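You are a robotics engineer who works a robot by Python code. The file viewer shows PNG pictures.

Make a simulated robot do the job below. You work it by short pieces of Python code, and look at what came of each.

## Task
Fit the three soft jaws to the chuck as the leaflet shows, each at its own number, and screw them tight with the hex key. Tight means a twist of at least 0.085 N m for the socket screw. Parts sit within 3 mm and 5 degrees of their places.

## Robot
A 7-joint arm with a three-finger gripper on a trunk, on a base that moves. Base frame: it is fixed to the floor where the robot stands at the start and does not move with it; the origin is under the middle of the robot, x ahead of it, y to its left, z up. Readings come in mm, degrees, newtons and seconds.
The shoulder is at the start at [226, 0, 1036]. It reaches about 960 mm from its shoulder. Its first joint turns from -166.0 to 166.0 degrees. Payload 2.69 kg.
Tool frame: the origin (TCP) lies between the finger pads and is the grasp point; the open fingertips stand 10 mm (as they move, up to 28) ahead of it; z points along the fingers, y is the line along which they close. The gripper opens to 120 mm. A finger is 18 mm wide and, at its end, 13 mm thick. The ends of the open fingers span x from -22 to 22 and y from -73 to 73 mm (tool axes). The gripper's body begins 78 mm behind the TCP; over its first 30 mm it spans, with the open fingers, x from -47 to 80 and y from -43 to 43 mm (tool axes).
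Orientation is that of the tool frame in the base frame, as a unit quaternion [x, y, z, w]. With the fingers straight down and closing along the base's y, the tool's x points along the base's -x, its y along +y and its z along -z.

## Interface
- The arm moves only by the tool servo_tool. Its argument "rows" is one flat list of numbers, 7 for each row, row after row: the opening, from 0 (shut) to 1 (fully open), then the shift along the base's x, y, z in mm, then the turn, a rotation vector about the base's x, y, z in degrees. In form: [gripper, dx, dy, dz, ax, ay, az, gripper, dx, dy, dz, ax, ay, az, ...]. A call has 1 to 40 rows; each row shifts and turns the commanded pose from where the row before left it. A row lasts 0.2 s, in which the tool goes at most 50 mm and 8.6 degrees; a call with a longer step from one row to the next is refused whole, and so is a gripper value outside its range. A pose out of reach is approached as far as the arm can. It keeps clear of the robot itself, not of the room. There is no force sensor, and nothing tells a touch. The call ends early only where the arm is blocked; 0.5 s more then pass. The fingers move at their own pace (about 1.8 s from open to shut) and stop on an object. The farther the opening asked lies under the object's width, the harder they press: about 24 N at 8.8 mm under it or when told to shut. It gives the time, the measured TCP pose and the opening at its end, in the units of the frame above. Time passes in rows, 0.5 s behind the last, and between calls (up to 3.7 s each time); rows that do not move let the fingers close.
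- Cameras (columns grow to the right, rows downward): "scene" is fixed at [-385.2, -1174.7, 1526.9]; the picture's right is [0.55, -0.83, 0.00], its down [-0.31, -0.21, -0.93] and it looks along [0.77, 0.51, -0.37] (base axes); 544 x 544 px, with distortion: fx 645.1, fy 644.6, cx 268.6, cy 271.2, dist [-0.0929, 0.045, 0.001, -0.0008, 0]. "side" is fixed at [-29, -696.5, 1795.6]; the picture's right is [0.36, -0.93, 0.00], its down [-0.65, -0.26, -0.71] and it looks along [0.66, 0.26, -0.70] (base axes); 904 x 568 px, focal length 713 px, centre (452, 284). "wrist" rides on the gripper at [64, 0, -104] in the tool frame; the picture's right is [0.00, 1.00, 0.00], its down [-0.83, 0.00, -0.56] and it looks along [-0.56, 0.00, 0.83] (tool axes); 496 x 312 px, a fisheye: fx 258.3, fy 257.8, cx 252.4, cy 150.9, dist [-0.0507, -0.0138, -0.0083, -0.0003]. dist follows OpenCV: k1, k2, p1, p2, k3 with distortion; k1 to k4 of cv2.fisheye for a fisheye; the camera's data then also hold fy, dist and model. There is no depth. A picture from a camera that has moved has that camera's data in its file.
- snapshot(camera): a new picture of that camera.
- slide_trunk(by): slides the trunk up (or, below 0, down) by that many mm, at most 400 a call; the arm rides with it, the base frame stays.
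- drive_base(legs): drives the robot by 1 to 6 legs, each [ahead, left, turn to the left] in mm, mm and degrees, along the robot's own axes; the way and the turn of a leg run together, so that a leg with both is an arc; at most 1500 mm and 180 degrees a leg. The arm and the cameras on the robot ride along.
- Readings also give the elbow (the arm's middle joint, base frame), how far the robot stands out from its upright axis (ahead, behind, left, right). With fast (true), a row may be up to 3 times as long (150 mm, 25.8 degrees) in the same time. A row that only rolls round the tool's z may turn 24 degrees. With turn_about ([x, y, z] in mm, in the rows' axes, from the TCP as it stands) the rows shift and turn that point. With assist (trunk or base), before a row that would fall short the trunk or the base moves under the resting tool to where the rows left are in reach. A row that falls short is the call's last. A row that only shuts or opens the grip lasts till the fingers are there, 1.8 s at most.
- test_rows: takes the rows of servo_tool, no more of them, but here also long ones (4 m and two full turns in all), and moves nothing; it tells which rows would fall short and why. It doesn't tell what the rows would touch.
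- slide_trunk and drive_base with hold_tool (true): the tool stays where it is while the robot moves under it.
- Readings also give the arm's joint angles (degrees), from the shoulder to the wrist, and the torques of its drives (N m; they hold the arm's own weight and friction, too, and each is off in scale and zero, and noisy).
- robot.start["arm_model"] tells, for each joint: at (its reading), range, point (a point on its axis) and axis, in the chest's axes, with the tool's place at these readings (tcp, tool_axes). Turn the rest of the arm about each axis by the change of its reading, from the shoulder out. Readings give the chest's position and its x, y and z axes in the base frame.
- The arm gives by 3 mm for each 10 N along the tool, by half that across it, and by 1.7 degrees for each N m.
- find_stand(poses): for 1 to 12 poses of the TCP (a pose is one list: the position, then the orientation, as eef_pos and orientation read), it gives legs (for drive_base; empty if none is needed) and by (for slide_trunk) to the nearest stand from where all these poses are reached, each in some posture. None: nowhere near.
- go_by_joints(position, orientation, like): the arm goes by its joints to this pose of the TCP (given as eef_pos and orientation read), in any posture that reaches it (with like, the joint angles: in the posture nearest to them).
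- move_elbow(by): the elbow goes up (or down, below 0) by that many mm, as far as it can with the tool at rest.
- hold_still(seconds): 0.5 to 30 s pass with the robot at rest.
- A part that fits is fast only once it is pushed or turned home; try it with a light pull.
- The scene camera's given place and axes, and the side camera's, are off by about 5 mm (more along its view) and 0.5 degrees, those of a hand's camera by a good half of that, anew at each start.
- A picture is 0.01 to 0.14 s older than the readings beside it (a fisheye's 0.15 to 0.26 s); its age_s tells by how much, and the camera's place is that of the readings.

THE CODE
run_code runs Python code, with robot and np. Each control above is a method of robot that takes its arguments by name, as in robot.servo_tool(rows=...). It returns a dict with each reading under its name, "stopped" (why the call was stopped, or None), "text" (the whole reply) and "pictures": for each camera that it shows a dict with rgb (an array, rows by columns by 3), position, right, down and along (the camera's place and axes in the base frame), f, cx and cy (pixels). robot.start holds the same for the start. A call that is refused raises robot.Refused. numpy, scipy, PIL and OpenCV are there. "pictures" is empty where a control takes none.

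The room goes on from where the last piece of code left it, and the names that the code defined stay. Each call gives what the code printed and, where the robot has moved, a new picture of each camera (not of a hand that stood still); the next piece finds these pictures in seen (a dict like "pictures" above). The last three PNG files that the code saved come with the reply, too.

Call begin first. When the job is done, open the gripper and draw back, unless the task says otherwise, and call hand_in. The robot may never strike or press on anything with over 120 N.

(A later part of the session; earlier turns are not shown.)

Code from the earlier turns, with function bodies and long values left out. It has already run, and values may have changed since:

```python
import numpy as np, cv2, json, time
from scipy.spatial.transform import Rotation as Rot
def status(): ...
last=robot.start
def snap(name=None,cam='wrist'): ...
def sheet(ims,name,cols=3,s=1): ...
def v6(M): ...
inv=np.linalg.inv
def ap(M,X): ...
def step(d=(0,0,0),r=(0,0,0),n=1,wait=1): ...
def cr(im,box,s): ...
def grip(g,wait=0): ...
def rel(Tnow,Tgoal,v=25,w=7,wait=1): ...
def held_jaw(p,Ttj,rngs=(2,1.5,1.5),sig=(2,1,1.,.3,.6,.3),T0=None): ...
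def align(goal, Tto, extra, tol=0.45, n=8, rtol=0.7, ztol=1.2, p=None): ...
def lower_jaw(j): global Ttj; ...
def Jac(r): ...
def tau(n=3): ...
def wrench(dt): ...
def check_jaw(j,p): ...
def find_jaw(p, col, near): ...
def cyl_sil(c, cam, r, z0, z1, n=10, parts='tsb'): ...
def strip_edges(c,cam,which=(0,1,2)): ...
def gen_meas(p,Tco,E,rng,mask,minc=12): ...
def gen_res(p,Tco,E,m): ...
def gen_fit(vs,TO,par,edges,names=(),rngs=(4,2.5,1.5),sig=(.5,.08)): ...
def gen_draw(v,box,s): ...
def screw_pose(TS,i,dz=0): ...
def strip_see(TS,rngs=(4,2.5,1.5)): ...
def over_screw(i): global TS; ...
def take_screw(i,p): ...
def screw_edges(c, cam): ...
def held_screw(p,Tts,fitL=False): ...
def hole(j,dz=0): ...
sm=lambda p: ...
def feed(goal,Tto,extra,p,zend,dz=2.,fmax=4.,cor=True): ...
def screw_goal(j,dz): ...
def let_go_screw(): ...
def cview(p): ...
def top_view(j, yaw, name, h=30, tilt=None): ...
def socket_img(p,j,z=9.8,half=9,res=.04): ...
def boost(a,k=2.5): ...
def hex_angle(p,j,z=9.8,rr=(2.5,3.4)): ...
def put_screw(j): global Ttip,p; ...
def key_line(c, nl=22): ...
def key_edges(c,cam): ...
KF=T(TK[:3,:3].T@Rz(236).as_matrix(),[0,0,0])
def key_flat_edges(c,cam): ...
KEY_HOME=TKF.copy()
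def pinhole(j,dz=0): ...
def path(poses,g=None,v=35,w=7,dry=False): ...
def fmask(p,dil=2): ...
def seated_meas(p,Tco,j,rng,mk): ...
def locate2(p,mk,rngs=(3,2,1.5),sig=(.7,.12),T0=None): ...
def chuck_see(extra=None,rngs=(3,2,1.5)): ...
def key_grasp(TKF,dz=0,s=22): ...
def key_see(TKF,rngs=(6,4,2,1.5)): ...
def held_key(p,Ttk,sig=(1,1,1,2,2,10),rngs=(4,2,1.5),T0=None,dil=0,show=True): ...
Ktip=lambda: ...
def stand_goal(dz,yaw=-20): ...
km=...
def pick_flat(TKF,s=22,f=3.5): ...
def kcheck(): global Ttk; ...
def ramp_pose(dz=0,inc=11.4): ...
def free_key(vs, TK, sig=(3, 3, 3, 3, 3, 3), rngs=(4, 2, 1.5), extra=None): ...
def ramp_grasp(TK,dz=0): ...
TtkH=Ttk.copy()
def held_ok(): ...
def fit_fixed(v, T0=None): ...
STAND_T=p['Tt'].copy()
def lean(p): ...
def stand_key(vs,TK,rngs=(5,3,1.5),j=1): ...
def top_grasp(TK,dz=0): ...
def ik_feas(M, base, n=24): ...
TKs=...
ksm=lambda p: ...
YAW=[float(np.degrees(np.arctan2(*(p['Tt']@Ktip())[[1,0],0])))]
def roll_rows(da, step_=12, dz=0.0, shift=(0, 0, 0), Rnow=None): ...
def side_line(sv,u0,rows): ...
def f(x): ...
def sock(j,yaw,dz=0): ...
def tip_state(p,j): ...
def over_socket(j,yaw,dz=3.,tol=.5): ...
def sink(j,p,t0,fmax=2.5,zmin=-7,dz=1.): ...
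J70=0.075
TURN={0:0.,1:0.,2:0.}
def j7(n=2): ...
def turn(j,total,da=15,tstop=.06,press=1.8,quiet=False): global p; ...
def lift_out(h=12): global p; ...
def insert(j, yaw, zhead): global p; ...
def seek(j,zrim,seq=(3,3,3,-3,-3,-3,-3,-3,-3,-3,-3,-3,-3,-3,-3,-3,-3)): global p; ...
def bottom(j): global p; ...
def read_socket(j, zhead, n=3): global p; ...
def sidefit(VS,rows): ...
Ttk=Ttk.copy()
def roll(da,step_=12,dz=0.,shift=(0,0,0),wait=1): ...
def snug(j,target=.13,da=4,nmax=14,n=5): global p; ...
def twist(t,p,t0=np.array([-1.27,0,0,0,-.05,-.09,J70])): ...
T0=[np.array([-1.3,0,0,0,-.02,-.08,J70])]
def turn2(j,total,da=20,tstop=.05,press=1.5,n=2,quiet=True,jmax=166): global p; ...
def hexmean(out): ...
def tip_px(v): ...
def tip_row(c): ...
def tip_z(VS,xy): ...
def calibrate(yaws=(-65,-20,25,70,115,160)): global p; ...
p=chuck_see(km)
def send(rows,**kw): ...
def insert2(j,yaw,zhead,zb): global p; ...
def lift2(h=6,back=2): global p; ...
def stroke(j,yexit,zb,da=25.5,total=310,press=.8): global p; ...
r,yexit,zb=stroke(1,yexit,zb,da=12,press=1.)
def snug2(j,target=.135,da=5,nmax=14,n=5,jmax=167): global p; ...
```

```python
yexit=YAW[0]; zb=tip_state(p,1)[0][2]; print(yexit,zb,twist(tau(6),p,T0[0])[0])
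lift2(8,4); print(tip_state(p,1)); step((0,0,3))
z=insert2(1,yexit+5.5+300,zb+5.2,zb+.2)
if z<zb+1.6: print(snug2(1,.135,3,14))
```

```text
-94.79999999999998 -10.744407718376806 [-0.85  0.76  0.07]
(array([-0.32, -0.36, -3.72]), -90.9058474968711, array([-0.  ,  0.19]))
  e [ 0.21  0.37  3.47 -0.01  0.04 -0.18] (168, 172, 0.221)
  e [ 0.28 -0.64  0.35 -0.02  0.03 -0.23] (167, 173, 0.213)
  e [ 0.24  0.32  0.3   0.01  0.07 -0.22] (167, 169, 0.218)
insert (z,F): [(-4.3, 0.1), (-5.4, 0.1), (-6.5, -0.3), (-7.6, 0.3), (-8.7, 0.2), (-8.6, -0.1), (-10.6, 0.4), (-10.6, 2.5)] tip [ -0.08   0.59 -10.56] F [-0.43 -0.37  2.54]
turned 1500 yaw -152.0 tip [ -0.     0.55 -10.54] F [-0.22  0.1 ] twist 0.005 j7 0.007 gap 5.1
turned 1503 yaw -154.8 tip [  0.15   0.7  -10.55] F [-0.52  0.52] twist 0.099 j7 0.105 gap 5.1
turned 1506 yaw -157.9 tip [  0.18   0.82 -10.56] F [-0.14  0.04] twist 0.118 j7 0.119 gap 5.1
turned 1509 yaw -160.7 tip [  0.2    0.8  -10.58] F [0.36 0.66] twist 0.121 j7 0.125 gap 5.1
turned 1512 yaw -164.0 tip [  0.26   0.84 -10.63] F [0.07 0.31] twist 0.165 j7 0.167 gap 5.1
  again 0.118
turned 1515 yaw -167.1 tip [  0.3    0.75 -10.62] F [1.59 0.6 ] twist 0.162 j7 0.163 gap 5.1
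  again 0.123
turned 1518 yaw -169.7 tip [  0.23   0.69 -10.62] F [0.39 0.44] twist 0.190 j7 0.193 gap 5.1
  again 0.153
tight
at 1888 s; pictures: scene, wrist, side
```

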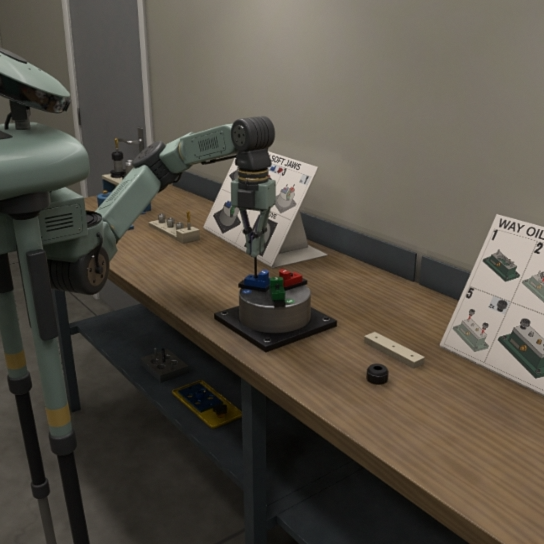

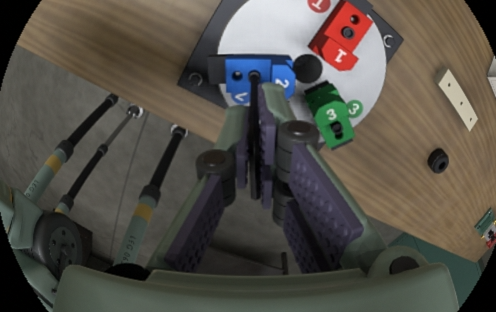

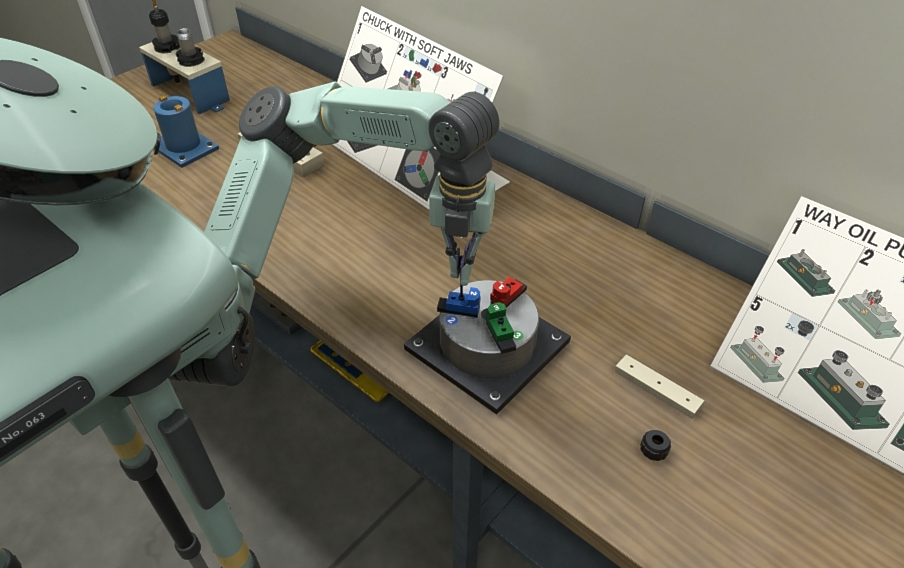

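```python
for i in range(4):
    roll(2); t=tau(3); p=chuck_see(km,(2.5,1.5)); x,_=twist(t,p,T0[0]); print(x)
    if x[2]<.02: break
step((0,0,2)); step((0,0,5),n=4); p=chuck_see(km); print(tip_state(p,1)); step((0,0,28),n=4); p=chuck_see(km); print(tip_state(p,1))
CAL4,x4,z4=calibrate((160,115,70,25,-20,-65))
out,ims=read_socket(2,0); print(out,hexmean(out)); sheet(ims,'a.png',cols=3); status(); print(YAW, last['joint angles'][6]+YAW[0])
```

```text
[ 0.51 -0.28  0.02]
(array([ 0.41,  1.05, -5.19]), -168.4754800827931, array([ 0.14, -0.23]))
(array([ 0.22,  0.21, 24.36]), -168.4490445090949, array([ 0.16, -0.23]))
[ 7.8   0.36  8.08 -0.82 -4.88 -0.06] 0.097 [-0.08  0.03  0.1  -0.07 -0.07  0.1 ]
z [84.68 85.21 86.24 85.94 86.51 85.84] 85.73651530496564
[(np.float64(72.95), 253.67, np.float64(198.58)), (np.float64(73.1), 253.73, np.float64(198.38)), (np.float64(73.26), 253.61, np.float64(199.04)), (np.float64(73.27), 253.63, np.float64(197.83)), (np.float64(73.3), 253.59, np.float64(198.95)), (np.float64(73.24), 253.52, np.float64(199.21))]
[[(7.6, 0.94), (6.0, 0.97), (1.9, 0.76)], [(31.9, 0.76), (34.1, 1.47), (34.2, 1.95)], [(11.7, 0.58), (9.6, 1.07), (7.1, 1.22)]] 14.957276450972637
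t 1918.8 pos [722.8, -542.0, 1102.7] q [0.424, 0.906, 0.001, -0.001] gap 5.1 
 J [-14.1, 117.5, 71.2, 88.0, 61.8, 107.8, 127.2] tau [-1.45, 14.98, -7.96, -3.84, -0.02, -0.07, 0.07] elbow [765.3, -205.3, 1211.1] base [243.2, -64.3, -19.8]
[-50.19999999999999] 77.00000000000001
at 1919 s; pictures: scene, wrist, side, a.png
```

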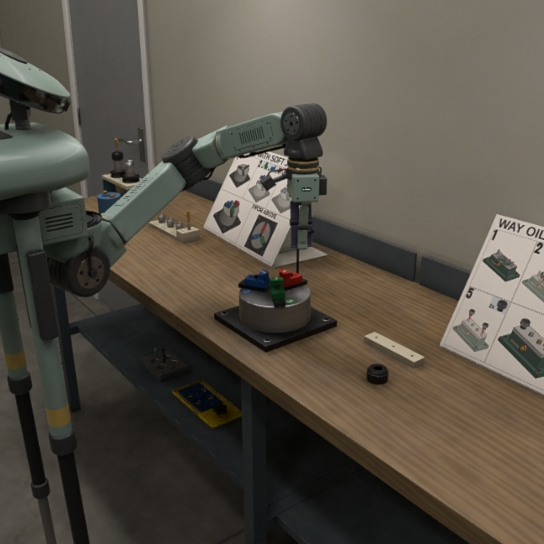

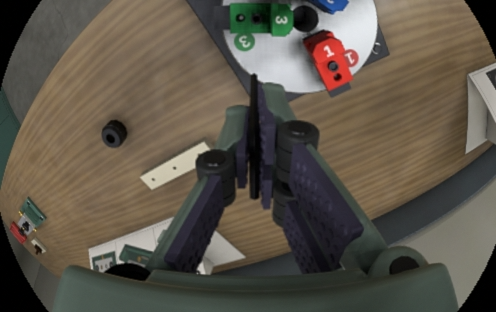

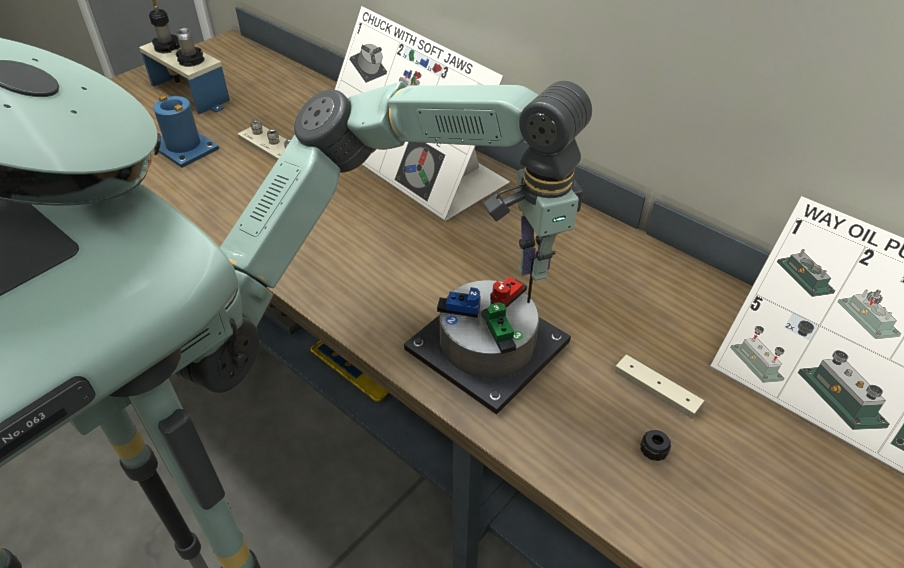

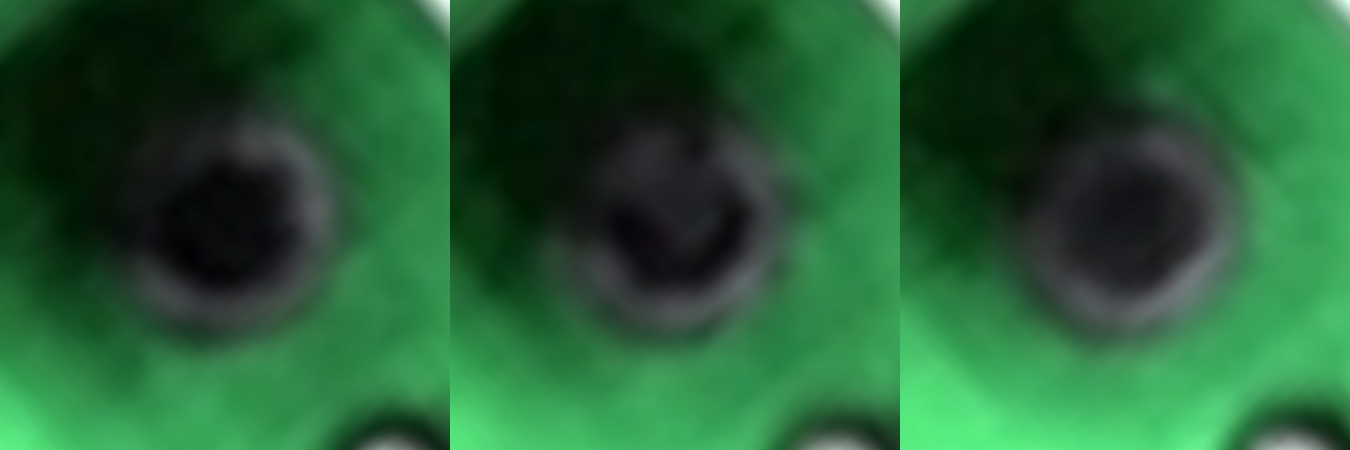

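```python
Ttk[:3,3]=[7.65,0.2,-7.4]
z=insert2(2,186,0,-4.)
if z<-2.8:
    r=turn2(2,305,da=25.5,press=.7); yexit=YAW[0]; zb=tip_state(p,2)[0][2]; print(r,yexit,zb)
    if r in('done','end'): lift2(8); print(tip_state(p,2))
```

```text
e [ 0.46 -0.63  4.28 -0.03 -0.09  0.03] (121, 94, 0.206)
  e [ 0.31 -0.11  0.26 -0.03 -0.06  0.04] (118, 93, 0.2)
insert (z,F): [(1.2, -0.1), (1.2, 0.1), (-0.4, 0.2), (-1.4, -0.3), (-2.5, -0.2), (-3.6, 0.2), (-4.5, 0.0), (-4.5, 2.2), (-4.7, 4.3)] tip [-0.53 -1.08 -4.66] F [0.54 0.13 4.28]
turned 285 z [-4.8, -5.1, -5.1, -5.3, -5.5, -5.6, -5.7, -5.7, -5.7, -5.9, -6.1, -6.0] twist [0, 10, 2, -5, 8, 14, -7, 7, 7, 5, 6, -7] max off 1.3 F [0.6, 0.7, 0.3, 0.6, 0.4, 0.5, 0.6, 0.3, 1.9, 0.8, 0.5, 0.4]
end -99.19999999999999 -6.021133720781563
(array([1.7 , 0.  , 1.86]), -97.57457455913153, array([ 0.  , -0.08]))
at 1981 s; pictures: scene, wrist, side
```

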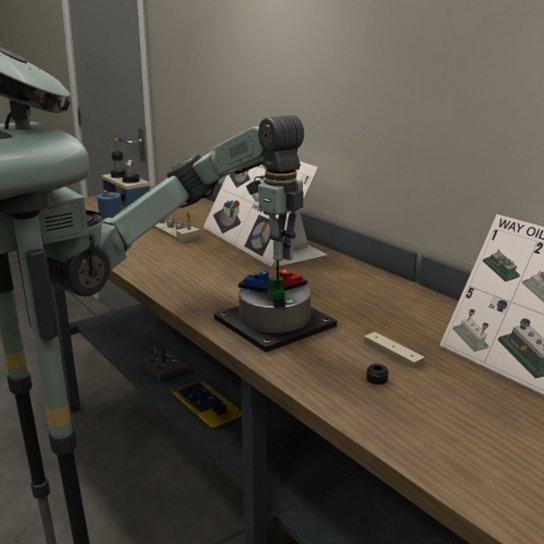

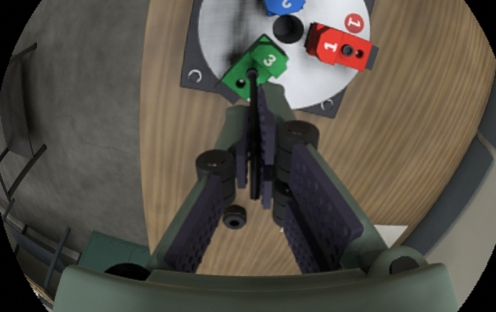

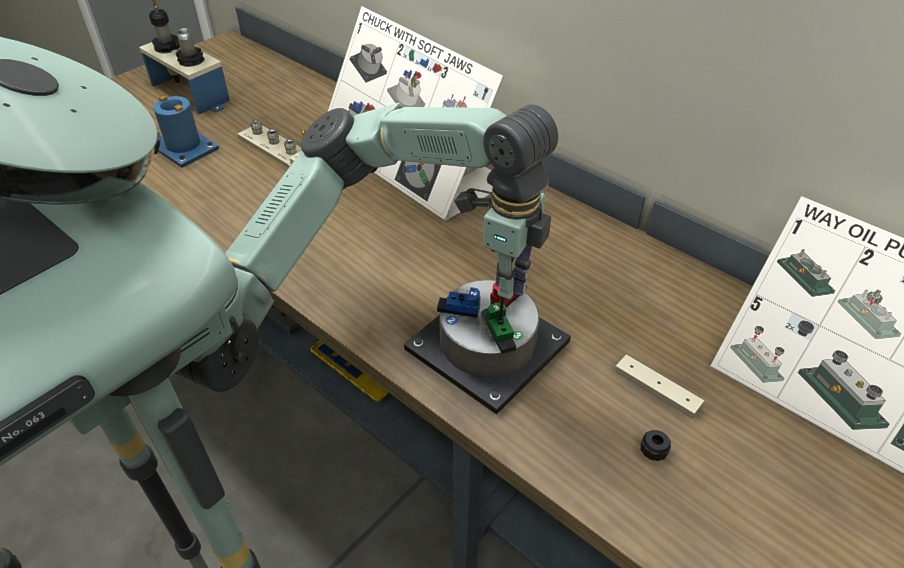

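```python
for k in range(3):
    r,yexit,zb=stroke(2,yexit,zb,da=25.5 if k<2 else 20.3,press=.7)
    if r not in('done','end'): break
print(r,yexit,zb,TURN)
```

```text
e [-1.53  0.69  4.07 -0.04 -0.04  0.26] (125, 74, 0.224)
  e [ 0.49  0.46  0.24 -0.03 -0.04  0.22] (123, 64, 0.223)
  e [ 0.49  0.46  0.21 -0.03 -0.04  0.22] (123, 66, 0.23)
  e [-0.34 -0.63  0.22 -0.04 -0.06  0.23] (125, 77, 0.217)
  e [ 0.18 -0.05 -0.56 -0.04 -0.07  0.22] (121, 65, 0.222)
insert (z,F): [(-0.3, -0.1), (-1.5, 0.3), (-2.6, 0.1), (-3.6, -0.2), (-4.2, 0.1), (-5.6, 0.8), (-5.6, 2.2)] tip [ 0.08 -0.01 -5.6 ] F [ 0.09 -0.11  2.23]
turned 589 z [-5.7, -6.0, -6.2, -6.3, -6.5, -6.7, -6.8, -6.9, -6.9, -7.0, -7.2, -7.3] twist [3, 17, 18, 17, 2, -1, 14, 1, 19, 14, 5, 5] max off 0.8 F [0.4, 0.5, 0.4, 0.2, 0.4, 0.4, 0.1, 0.3, 0.5, 0.5, 0.6, 0.4]
end -98.5 -7.304737955241535
  e [-0.87 -0.47  3.57 -0.13 -0.06  0.16] (127, 73, 0.212)
  e [ 0.78 -0.29 -0.41 -0.16 -0.11  0.14] (123, 74, 0.242)
  e [ 0.68  0.69 -0.46 -0.15 -0.06  0.12] (125, 62, 0.238)
  e [-0.35  0.61  0.45 -0.16 -0.08  0.14] (125, 63, 0.185)
  e [-0.17 -0.4   0.38 -0.13 -0.05  0.12] (124, 73, 0.22)
insert (z,F): [(-0.8, 0.0), (-1.4, 0.3), (-1.4, 0.4), (-3.5, 0.1), (-4.1, 1.6), (-5.6, -0.5), (-6.6, 0.1), (-6.9, 2.6)] tip [ 0.3   0.29 -6.87] F [ 0.52 -0.95  2.63]
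turned 895 z [-6.9, -7.3, -7.4, -7.5, -7.8, -7.9, -8.0, -8.1, -8.1, -8.3, -8.5, -8.5, -8.5] twist [6, 9, 13, -5, 25, 6, -10, 5, -10, 31, 3, 10, 0] max off 1.1 F [0.5, 0.3, 0.5, 0.0, 0.7, 0.6, 0.7, 0.7, 0.5, 0.5, 0.3, 0.7, 0.1]
end -99.69999999999999 -8.45576439702154
  e [ 0.26 -0.12  4.34 -0.07 -0.15  0.08] (120, 62, 0.213)
  e [ 0.13  0.9   0.32 -0.08 -0.11  0.09] (119, 67, 0.232)
  e [-0.8  -0.24  0.36 -0.1  -0.18  0.06] (121, 70, 0.238)
  e [ 0.2  -0.06  0.19 -0.09 -0.15  0.08] (118, 65, 0.239)
insert (z,F): [(-3.1, -0.0), (-3.1, 0.0), (-4.9, -0.4), (-5.8, -0.1), (-7.0, -0.1), (-8.0, 0.5), (-8.0, 2.7)] tip [-0.43 -0.   -8.03] F [ 0.58 -1.56  2.73]
turned 1198 z [-8.1, -8.4, -8.5, -8.7, -8.8, -8.9, -9.2, -9.4, -9.4, -9.5, -9.5, -9.4, -9.6, -9.8, -9.9] twist [-25, 5, 10, 8, 4, 14, -5, -7, 4, -2, -4, 25, 9, -5, -6] max off 0.7 F [1.1, 0.3, 0.3, 0.3, 0.2, 0.2, 0.2, 0.9, 0.6, 0.6, 0.6, 0.0, 0.5, 0.3, 0.9]
end -98.4 -9.882245370545434
end -98.4 -9.882245370545434 {0: 1468.0, 1: 1517.5000000000007, 2: 1197.8999999999994}
at 2174 s; pictures: scene, wrist, side
```

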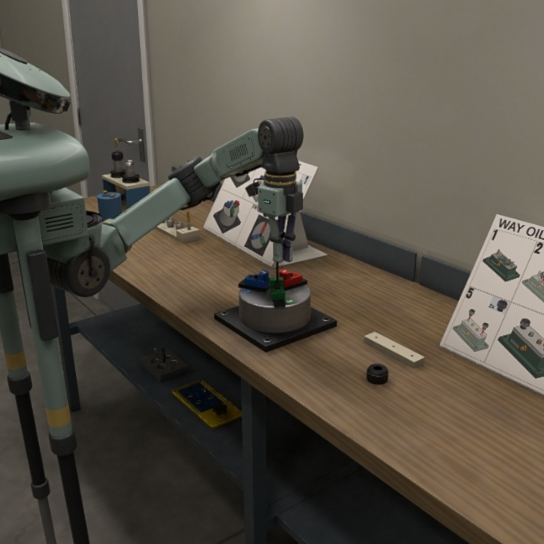

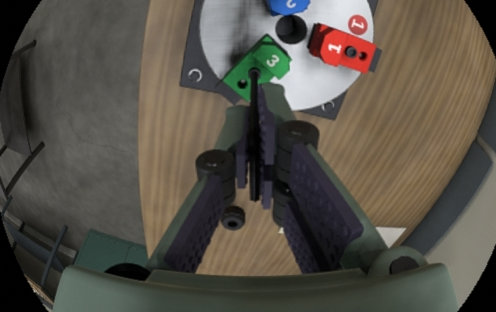

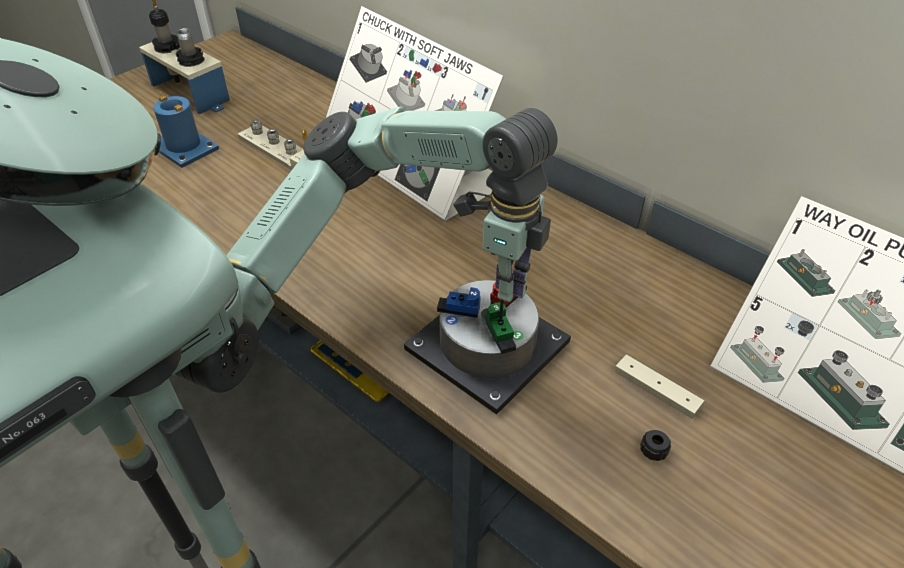

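```python
r,yexit,zb=stroke(2,yexit,zb,da=12,press=.9)
print(r,yexit,zb,TURN)
if r=='torque': r2=snug2(2,.135,4); print(r2)
status()
```

```text
e [ 0.2   0.64  3.22 -0.11 -0.2   0.1 ] (126, 63, 0.235)
  e [ 0.4  -0.43  0.06 -0.15 -0.19  0.05] (125, 74, 0.222)
  e [ 0.39 -0.41  0.1  -0.14 -0.19  0.05] (125, 73, 0.226)
  e [ 0.29  0.59 -0.01 -0.13 -0.16  0.05] (124, 64, 0.207)
  e [-0.69  0.45 -0.13 -0.12 -0.15  0.05] (123, 65, 0.214)
  e [-0.55 -0.51 -0.09 -0.13 -0.16  0.06] (125, 74, 0.214)
  e [ 0.34  0.64 -0.25 -0.14 -0.15  0.04] (125, 62, 0.212)
  e [ 0.45 -0.36  0.72 -0.12 -0.17  0.05] (124, 74, 0.233)
insert (z,F): [(-4.1, -0.0), (-4.1, 0.1), (-5.2, -0.2), (-6.2, -0.0), (-7.8, -0.7), (-8.9, 0.0), (-9.3, 1.6), (-9.4, 4.6)] tip [ 0.41  0.19 -9.44] F [-0.23 -1.29  4.56]
turned 1474 yaw -69.6 tip [  0.37  -0.76 -10.82] F [-0.91 -0.31] twist 0.043 j7 0.050 gap 5.1
turned 1486 yaw -81.6 tip [  0.11  -0.85 -10.88] F [-0.89 -0.12] twist 0.073 j7 0.080 gap 5.1
turned 1486 z [-9.4, -9.5, -9.7, -9.6, -9.9, -9.9, -10.0, -10.0, -10.2, -10.2, -10.4, -10.4, -10.5, -10.6, -10.6, -10.6, -10.7, -10.7, -10.7, -10.7, -10.7, -10.7, -10.8, -10.9] twist [0, 9, 17, -1, 3, 10, -4, 10, 8, 8, 3, -1, 12, 22, 13, 5, 8, 2, 16, 4, 22, 6, 43, 73] max off 1.2 F [0.0, 0.2, 0.8, 1.1, 0.3, 0.9, 1.0, 0.7, 0.4, 0.5, 0.5, 0.5, 0.3, 0.5, 0.4, 0.3, 0.6, 0.6, 0.7, 0.7, 1.1, 0.2, 1.0, 0.9]
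torque -81.9 -10.88017624094357
torque -81.9 -10.88017624094357 {0: 1468.0, 1: 1517.5000000000007, 2: 1485.8999999999994}
turned 1490 yaw -85.6 tip [  0.06  -0.85 -10.86] F [ 0.25 -1.  ] twist 0.040 j7 0.039 gap 5.1
turned 1494 yaw -89.8 tip [  0.14  -0.68 -10.91] F [-1.03 -0.78] twist 0.065 j7 0.073 gap 5.1
turned 1498 yaw -93.9 tip [ -0.06  -0.69 -10.8 ] F [0.21 0.59] twist 0.076 j7 0.075 gap 5.1
turned 1502 yaw -97.3 tip [  0.01  -0.68 -10.87] F [-0.98  1.6 ] twist 0.098 j7 0.107 gap 5.1
turned 1504 yaw -100.2 tip [ -0.06  -0.71 -10.83] F [-0.09  0.13] twist 0.076 j7 0.077 gap 5.1
wrist at its end
end
t 2279.7 pos [690.8, -509.1, 1067.5] q [0.767, 0.642, -0.002, -0.001] gap 5.1 
 J [-16.1, 107.2, 63.0, 101.3, 66.1, 111.4, 166.4] tau [-1.3, 13.89, -7.01, -2.78, -0.01, -0.11, 0.11] elbow [794.5, -195.8, 1157.0] base [243.2, -64.3, -19.8]
at 2280 s; pictures: scene, wrist, side
```

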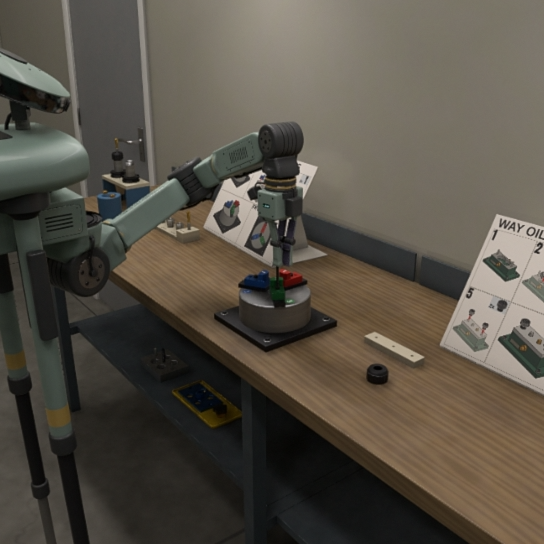

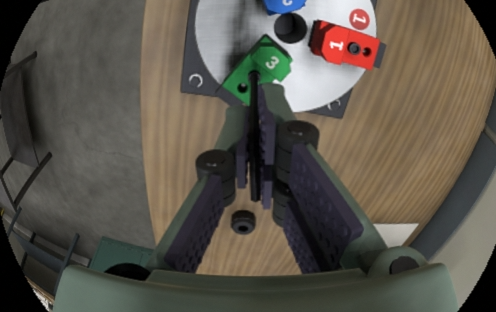

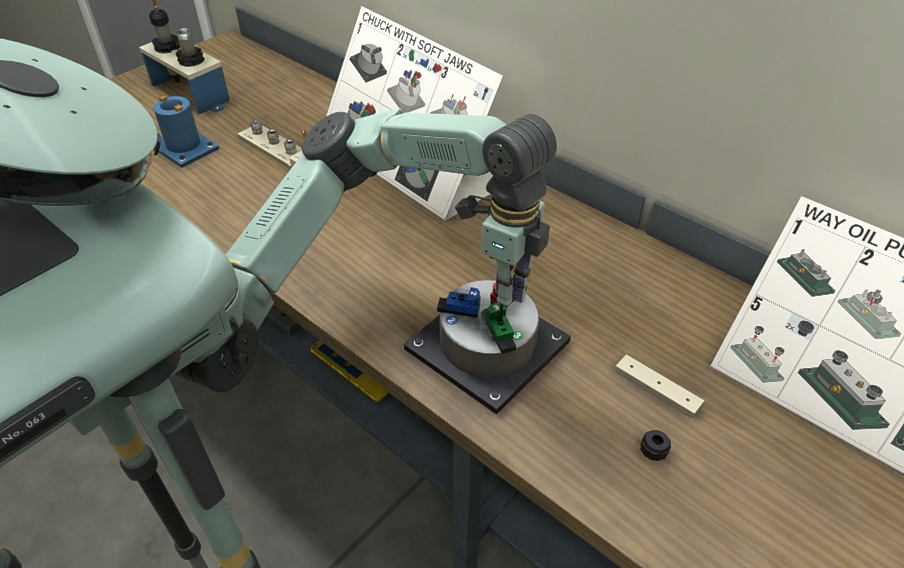

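```python
yexit=YAW[0]; zb=tip_state(p,2)[0][2]; print(yexit,zb)
lift2(8,3); print(tip_state(p,2)); step((0,0,3))
z=insert2(2,yexit+5.+300,zb+5.2,zb+.3)
if z<zb+1.7: print(snug2(2,.135,3.5,14))
```

```text
-100.5 -10.82582201959724
(array([-0.08, -0.8 , -3.2 ]), -97.77313493022412, array([0.16, 0.08]))
  e [ 0.05  0.92  3.84 -0.15 -0.12  0.29] (117, 67, 0.229)
  e [ 0.29 -0.1   0.71 -0.11 -0.09  0.28] (120, 64, 0.223)
insert (z,F): [(-3.9, -0.1), (-5.1, -0.0), (-6.1, -0.1), (-7.2, -0.1), (-8.7, -0.2), (-9.6, 0.2), (-9.6, -0.0), (-10.4, 2.7)] tip [  0.09   0.15 -10.4 ] F [ 0.65 -0.59  2.7 ]
turned 1508 yaw -158.3 tip [  0.27  -0.1  -10.28] F [-0.01  0.24] twist 0.011 j7 0.013 gap 5.1
turned 1511 yaw -161.5 tip [  0.11   0.27 -10.3 ] F [ 0.59 -0.01] twist 0.096 j7 0.095 gap 5.1
turned 1515 yaw -165.0 tip [  0.04   0.28 -10.4 ] F [ 0.8  -0.47] twist 0.110 j7 0.105 gap 5.1
turned 1518 yaw -169.0 tip [ -0.07   0.28 -10.45] F [0.35 0.38] twist 0.115 j7 0.117 gap 5.1
turned 1522 yaw -172.3 tip [ -0.06   0.2  -10.39] F [0.5  0.63] twist 0.099 j7 0.103 gap 5.1
turned 1525 yaw -175.8 tip [ -0.11   0.27 -10.39] F [-0.09  0.16] twist 0.140 j7 0.141 gap 5.1
  again 0.086
turned 1529 yaw -179.2 tip [ -0.14   0.31 -10.44] F [-0.58  0.08] twist 0.126 j7 0.127 gap 5.1
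turned 1532 yaw 177.4 tip [ -0.13   0.33 -10.42] F [-0.17  0.1 ] twist 0.102 j7 0.103 gap 5.1
turned 1536 yaw 173.7 tip [ -0.08   0.36 -10.44] F [-0.34 -0.24] twist 0.187 j7 0.185 gap 5.1
  again 0.132
tight
at 2349 s; pictures: scene, wrist, side
```

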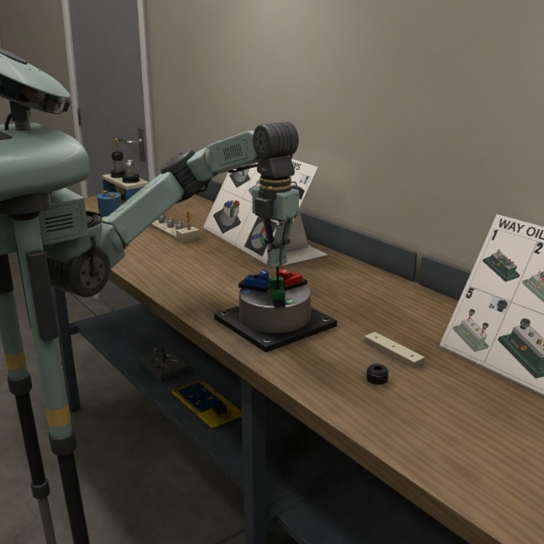

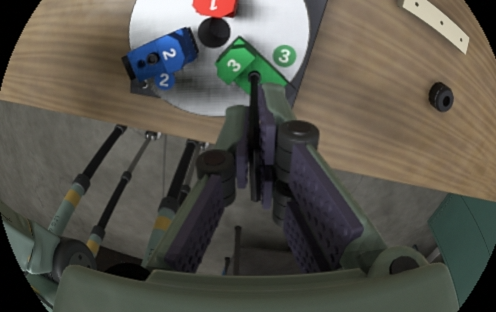

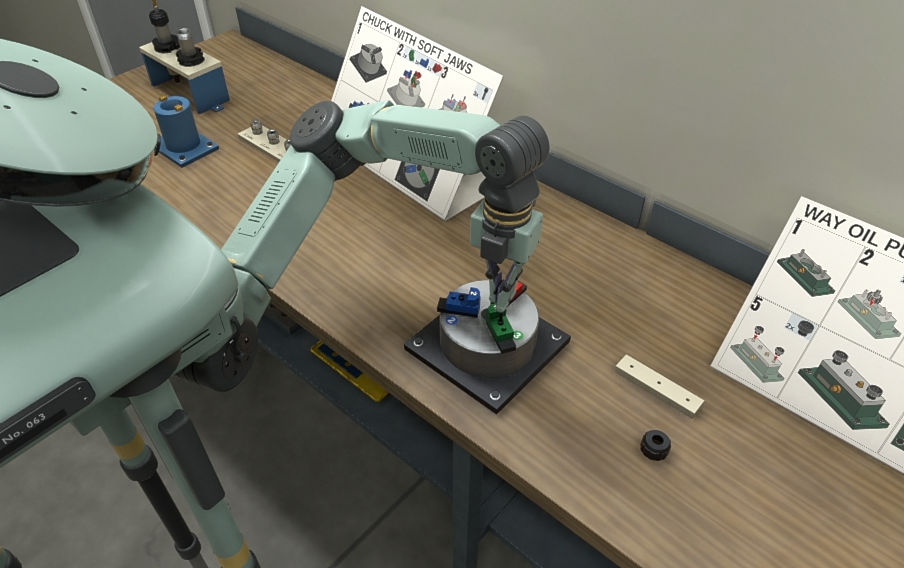

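```python
def unload(j):
    global p
    for i in range(4):
        roll(2); t=tau(3); p=chuck_see(km,(2.5,1.5)); x,_=twist(t,p,T0[0]); print(x)
        if x[2]<.02: break
    step((0,0,2)); step((0,0,5),n=4); p=chuck_see(km); print(tip_state(p,j)); step((0,0,28),n=4); p=chuck_see(km); print(tip_state(p,j))
unload(2)
CAL5,x5,z5=calibrate((160,115,70,25,-20,-65))
```

```text
[ 0.06 -0.26  0.01]
(array([ 0.23,  0.16, -4.86]), 175.22158872044338, array([ 0.1 , -0.31]))
(array([ 0.18,  0.06, 22.94]), 175.23903196346865, array([ 0.12, -0.32]))
[ 7.89 -0.02  8.62 -0.14 -4.87 -0.12] 0.076 [ 0.05 -0.06  0.02 -0.01  0.05 -0.04]
z [82.98 83.27 84.   84.29 84.63 83.15] 83.72025188571853
[(np.float64(73.05), 253.51, np.float64(197.9)), (np.float64(73.67), 253.63, np.float64(197.99)), (np.float64(73.89), 253.55, np.float64(199.7)), (np.float64(73.89), 253.56, np.float64(196.21)), (np.float64(73.88), 253.49, np.float64(199.85)), (np.float64(73.77), 253.44, np.float64(200.5))]
at 2370 s; pictures: scene, wrist, side
```

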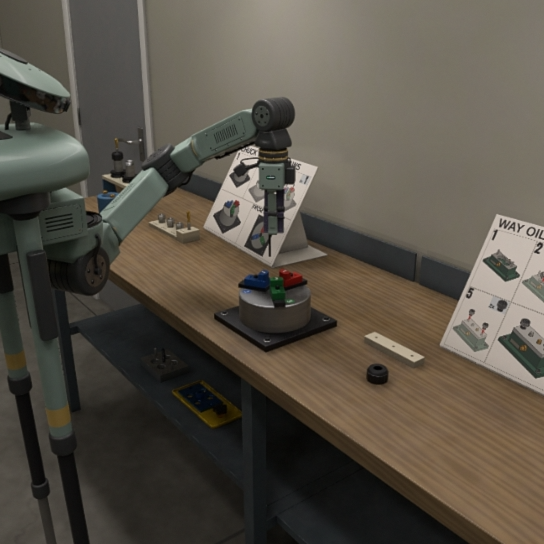

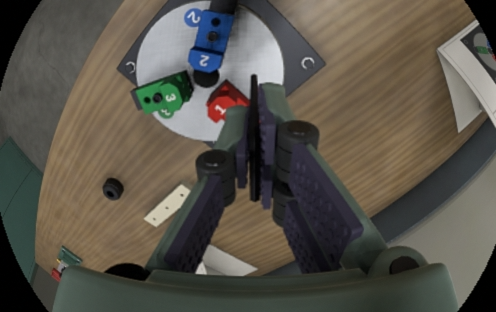

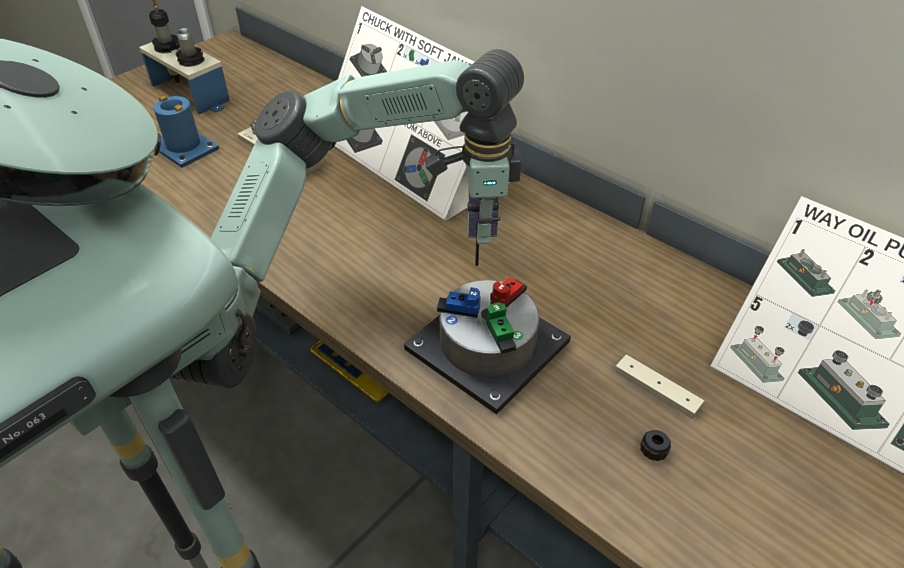

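```python
Ttk[:3,3]=[7.8,0.05,-9.4]
z=insert2(0,208,-4.,-8.6)
if z<-7.: print(snug2(0,.135,3,8))
```

```text
e [ 0.46 -0.67  5.89 -0.07 -0.11  0.19] (154, 160, 0.167)
  e [ 0.36 -0.03 -0.21 -0.08 -0.1   0.18] (163, 158, 0.176)
insert (z,F): [(-3.3, 0.1), (-4.4, -0.2), (-4.4, 0.2), (-6.0, 0.1), (-7.1, 0.2), (-8.2, 0.6), (-8.9, 1.3), (-9.0, 2.8)] tip [-0.94 -0.66 -8.95] F [ 0.26 -0.14  2.81]
turned 1471 yaw -154.8 tip [-0.87 -0.65 -8.99] F [0.1  0.54] twist -0.010 j7 -0.007 gap 5.1
turned 1474 yaw -157.6 tip [-0.91 -0.49 -8.98] F [0.01 0.6 ] twist 0.041 j7 0.045 gap 5.1
turned 1477 yaw -160.3 tip [-1.12 -0.06 -8.99] F [-0.02  0.76] twist 0.126 j7 0.131 gap 5.1
turned 1480 yaw -163.4 tip [-1.07 -0.08 -9.  ] F [-0.53  1.19] twist 0.145 j7 0.155 gap 5.1
  again 0.137
tight
at 2416 s; pictures: scene, wrist, side
```

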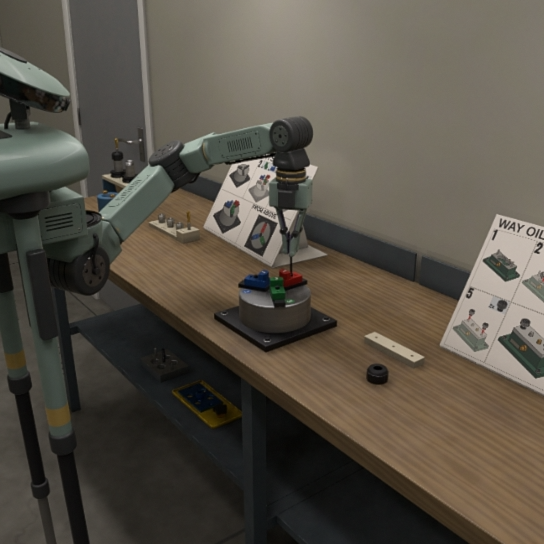

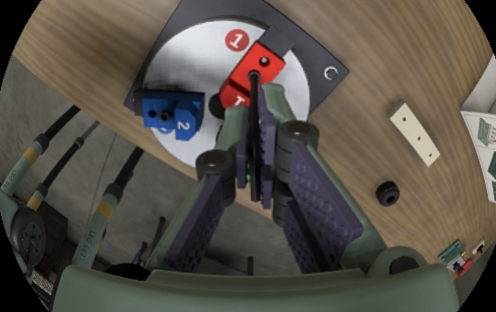

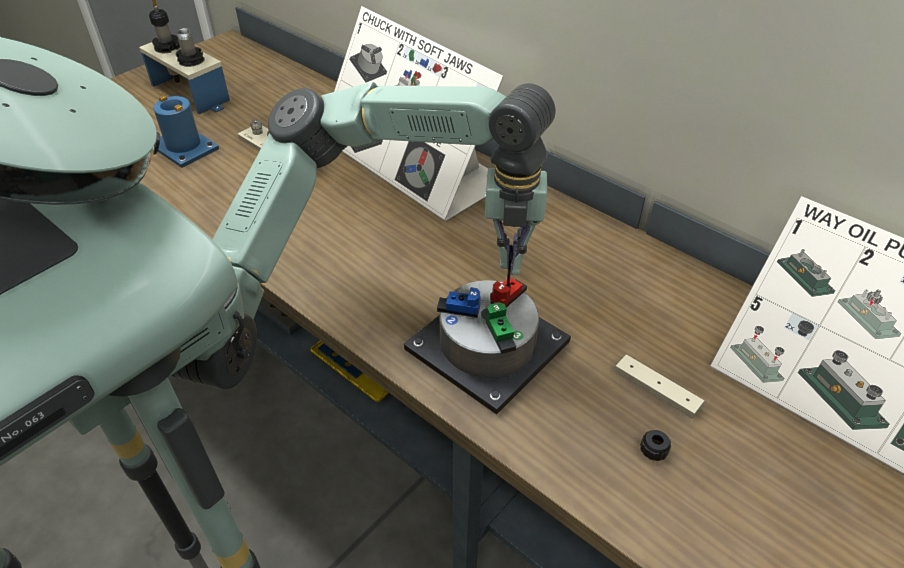

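```python
unload(0)
print(STAND_T.round(2)); print(TKs.round(2)); print(TtkH.round(2)); print(KEY_HOME.round(2)); print(KF)
```

```text
[-0.15  0.39  0.05]
[-0.28  0.25  0.  ]
(array([-1.17,  0.11, -4.05]), -159.9838157389243, array([ 0.03, -0.18]))
(array([-1.  , -0.76, 24.31]), -160.02524423073191, array([ 0.02, -0.13]))
[[   0.05   -0.94   -0.35  722.32]
 [   0.15    0.35   -0.92 -398.18]
 [   0.99   -0.      0.16 1022.73]
 [   0.      0.      0.      1.  ]]
[[   0.94    0.28    0.21  735.25]
 [  -0.26    0.96   -0.09 -422.18]
 [  -0.23    0.03    0.97 1066.34]
 [   0.      0.      0.      1.  ]]
[[ 0.    0.15  0.99 42.75]
 [-1.    0.01 -0.   -0.03]
 [-0.01 -0.99  0.15 23.55]
 [ 0.    0.    0.    1.  ]]
[[  -0.57    0.82    0.    786.09]
 [  -0.82   -0.57    0.   -205.51]
 [   0.      0.      1.    882.12]
 [   0.      0.      0.      1.  ]]
[[-0. -1.  0.  0.]
 [ 0.  0.  1.  0.]
 [-1. -0.  0.  0.]
 [ 0.  0.  0.  1.]]
at 2425 s; pictures: scene, wrist, side
```

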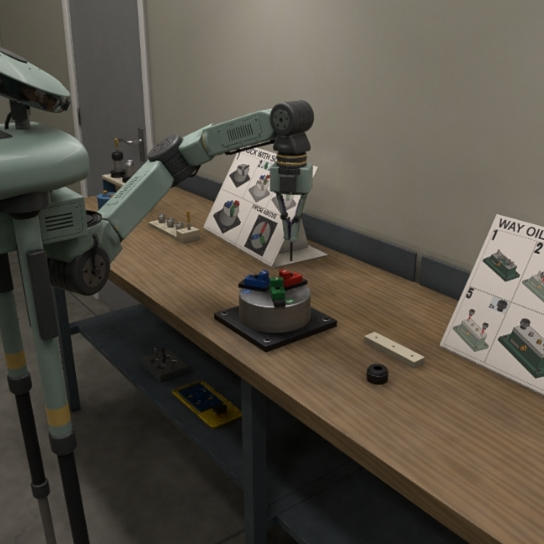

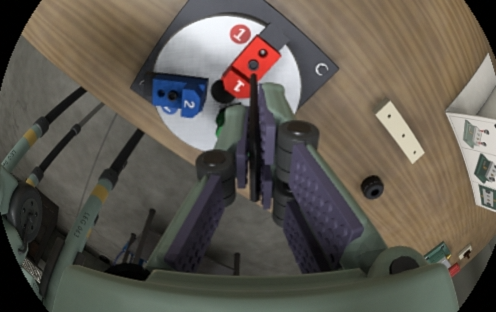

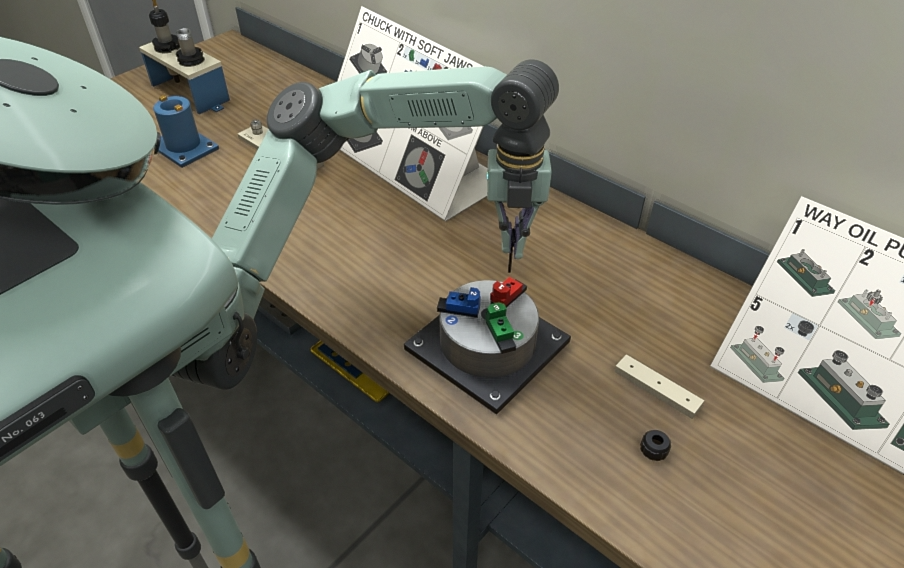

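```python
roll(-20-YAW[0],12); p=chuck_see(km); now=(p['Tt']@Ktip())[:3,3]; X=pinhole(1,0)[:3,3]; print(now,X)
step(np.r_[(X-now)[:2],0],n=6); p=chuck_see(km)
rel(p['Tt'],stand_goal(8)@inv(Ktip()),v=8)
p,ok=align(stand_goal(3),Ktip(),km,tol=.6,n=6,rtol=.7); print(ok)
p,w=feed(stand_goal(0),Ktip(),km,p,-5.5,dz=1.5,fmax=2.5)
print(v6(inv(stand_goal(0))@p['Tt']@Ktip()),w)
```

```text
[ 770.18 -489.11 1018.28] [ 716.37 -414.26  983.48]
  e [-0.45  0.7   7.2  -0.08 -0.05 -0.24] (142, 212, 0.181)
  e [ 0.31 -0.12 -1.29 -0.14 -0.08 -0.27] (151, 196, 0.193)
  e [-0.03 -0.56 -0.92 -0.12 -0.07 -0.28] (152, 194, 0.183)
True
cmd z 0.6 tip [-0.05 -0.53  1.06] F [ 0.02 -0.11 -0.2 ] M [ 0.02 -0.01 -0.  ]
cmd z -0.9 tip [-0.03 -0.57 -0.98] F [-0.09  0.25 -0.17] M [-0.07 -0.02 -0.01]
cmd z -2.4 tip [-0.   -0.57 -2.14] F [ 0.01  0.27 -0.41] M [-0.06  0.    0.01]
cmd z -3.9 tip [ 0.11 -0.58 -3.53] F [ 0.3  -0.11  0.01] M [ 0.02  0.05 -0.02]
cmd z -5.4 tip [ 0.13 -0.56 -5.64] F [ 0.28  0.31 -0.45] M [-0.06  0.06  0.  ]
cmd z -6.9 tip [ 0.15 -0.58 -6.7 ] F [ 0.02  0.02 -0.15] M [0.01 0.01 0.01]
[ 0.15 -0.58 -6.7  -0.11 -0.05 -0.24] [ 0.02  0.02 -0.15  0.01  0.01  0.01]
at 2447 s; pictures: scene, wrist, side
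```

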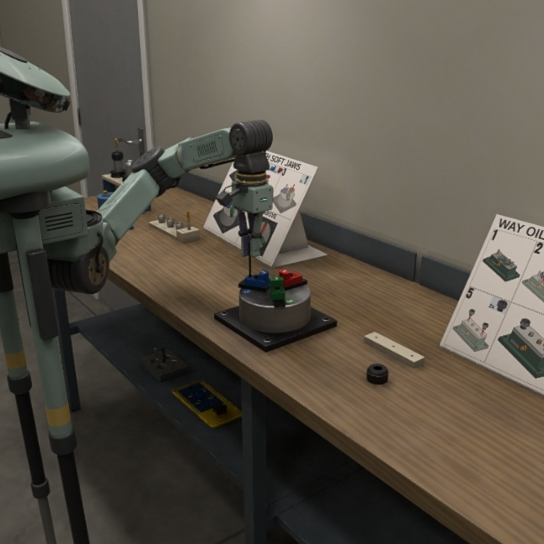

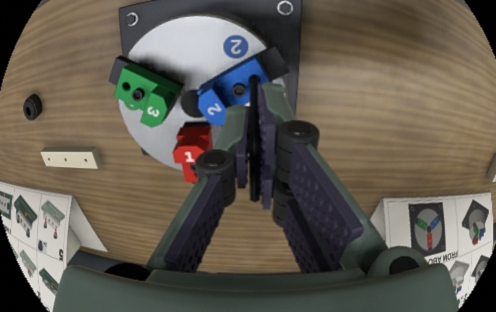

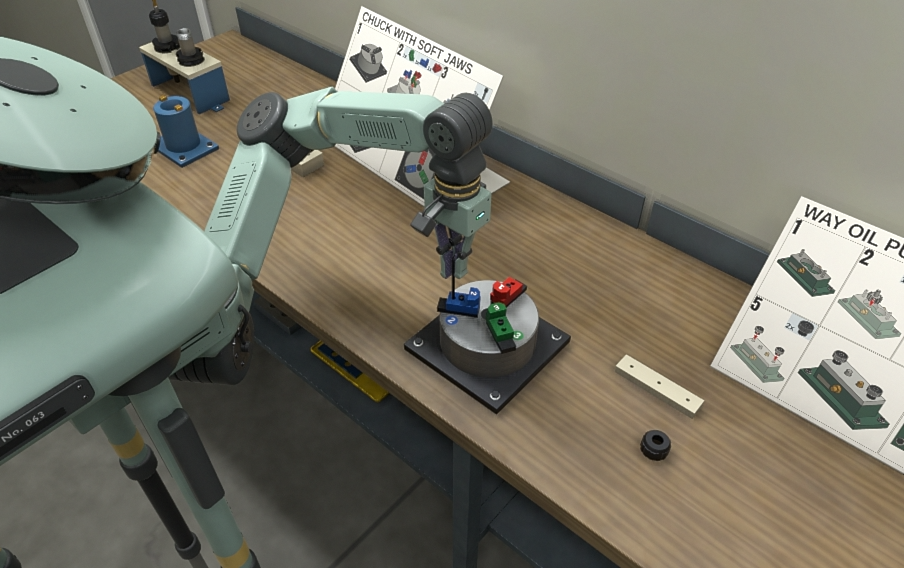

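```python
t0=tau(3); piv=pinhole(1,-3.6)[:3,3]; ax=np.array([np.cos(np.radians(70)),np.sin(np.radians(70)),0])
for i in range(3):
    Tn=p['Tt']; K=Tn@Ktip(); now=ap(K,[0,0,3.3]); Rr=Rot.from_rotvec(ax*np.radians(3)).as_matrix()
    Tg=np.eye(4); Tg[:3,:3]=Rr@Tn[:3,:3]; Tg[:3,3]=now+np.r_[.5*(piv-now)[:2],0]+Rr@(Tn[:3,3]-now)
    rel(Tn,Tg,v=2,w=1); p=chuck_see(km); t=tau(2); print(v6(inv(stand_goal(0))@p['Tt']@Ktip()),(t-t0)[4:],last['joint angles'])
    if np.hypot(*(t-t0)[4:6])>.5: break
t0=tau(3)
for i in range(3):
    step((0,0,-.8)); p=chuck_see(km); w=wrench(tau(2)-t0); print(v6(inv(stand_goal(0))@p['Tt']@Ktip()),w[:3])
    if w[2]>1: break
```

```text
[-0.24 -0.17 -6.39 -0.05  2.87 -0.18] [-0.18  0.04  0.01] [-34.3, 108.4, 62.2, 109.6, 59.0, 108.3, 94.9]
[-0.47  0.61 -6.57 -0.15  6.   -0.2 ] [-0.18  0.1   0.  ] [-33.5, 107.7, 63.1, 107.1, 57.6, 109.5, 96.0]
[-0.55  0.33 -6.1  -0.12  8.92 -0.14] [-0.24  0.06  0.01] [-34.2, 110.5, 66.3, 104.5, 54.1, 107.6, 99.2]
[-0.11  0.05 -7.28 -0.11  8.86 -0.17] [-0.23  0.17 -0.13]
[-0.15 -0.01 -8.4  -0.14  8.87 -0.14] [-0.01 -0.24  0.03]
[-0.2  -0.03 -8.96 -0.14  8.93 -0.14] [-0.03  0.03  1.38]
at 2465 s; pictures: scene, wrist, side
```

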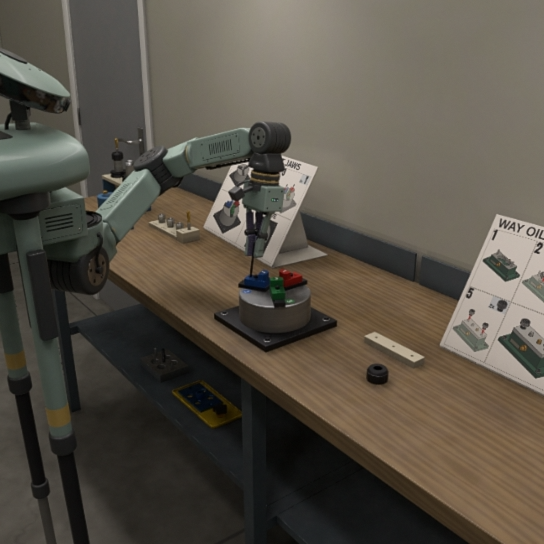

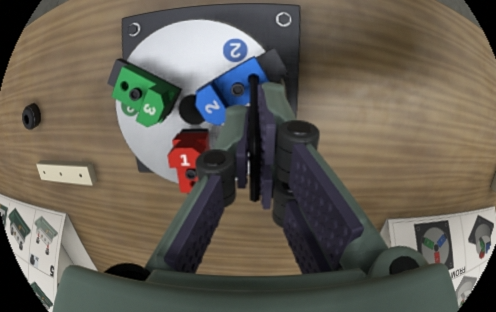

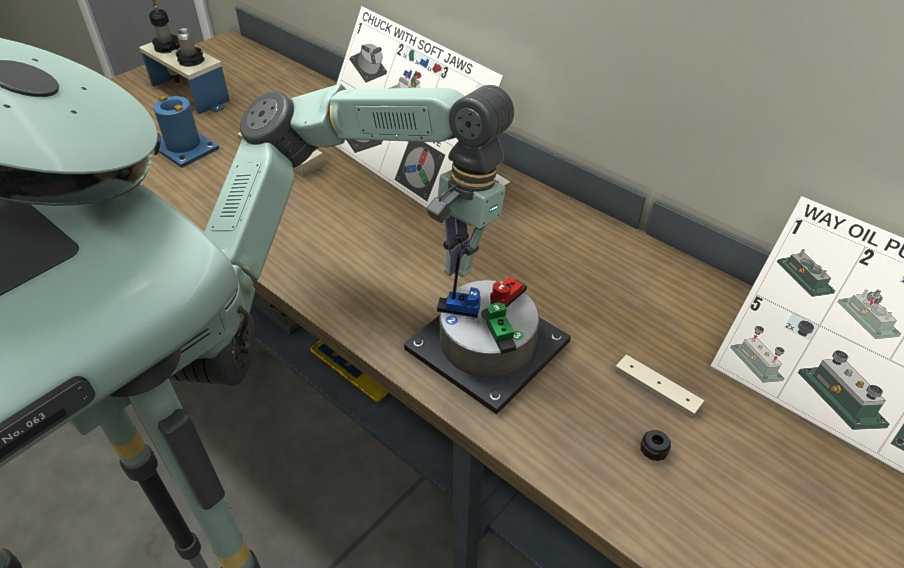

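```python
TK0=p['Tt']@Ttk; ims=[]
for mm in [8.5,13,19,28,40]:
    g=grip(mm/120,3); w=snap(); ims.append(cr(w,(180,40,330,230),3)); print(mm,g)
sheet(ims,'a.png',cols=3)
```

```text
8.5 7.9
13 12.9
19 18.8
28 27.9
40 39.9
at 2470 s; pictures: scene, wrist, side, a.png
```

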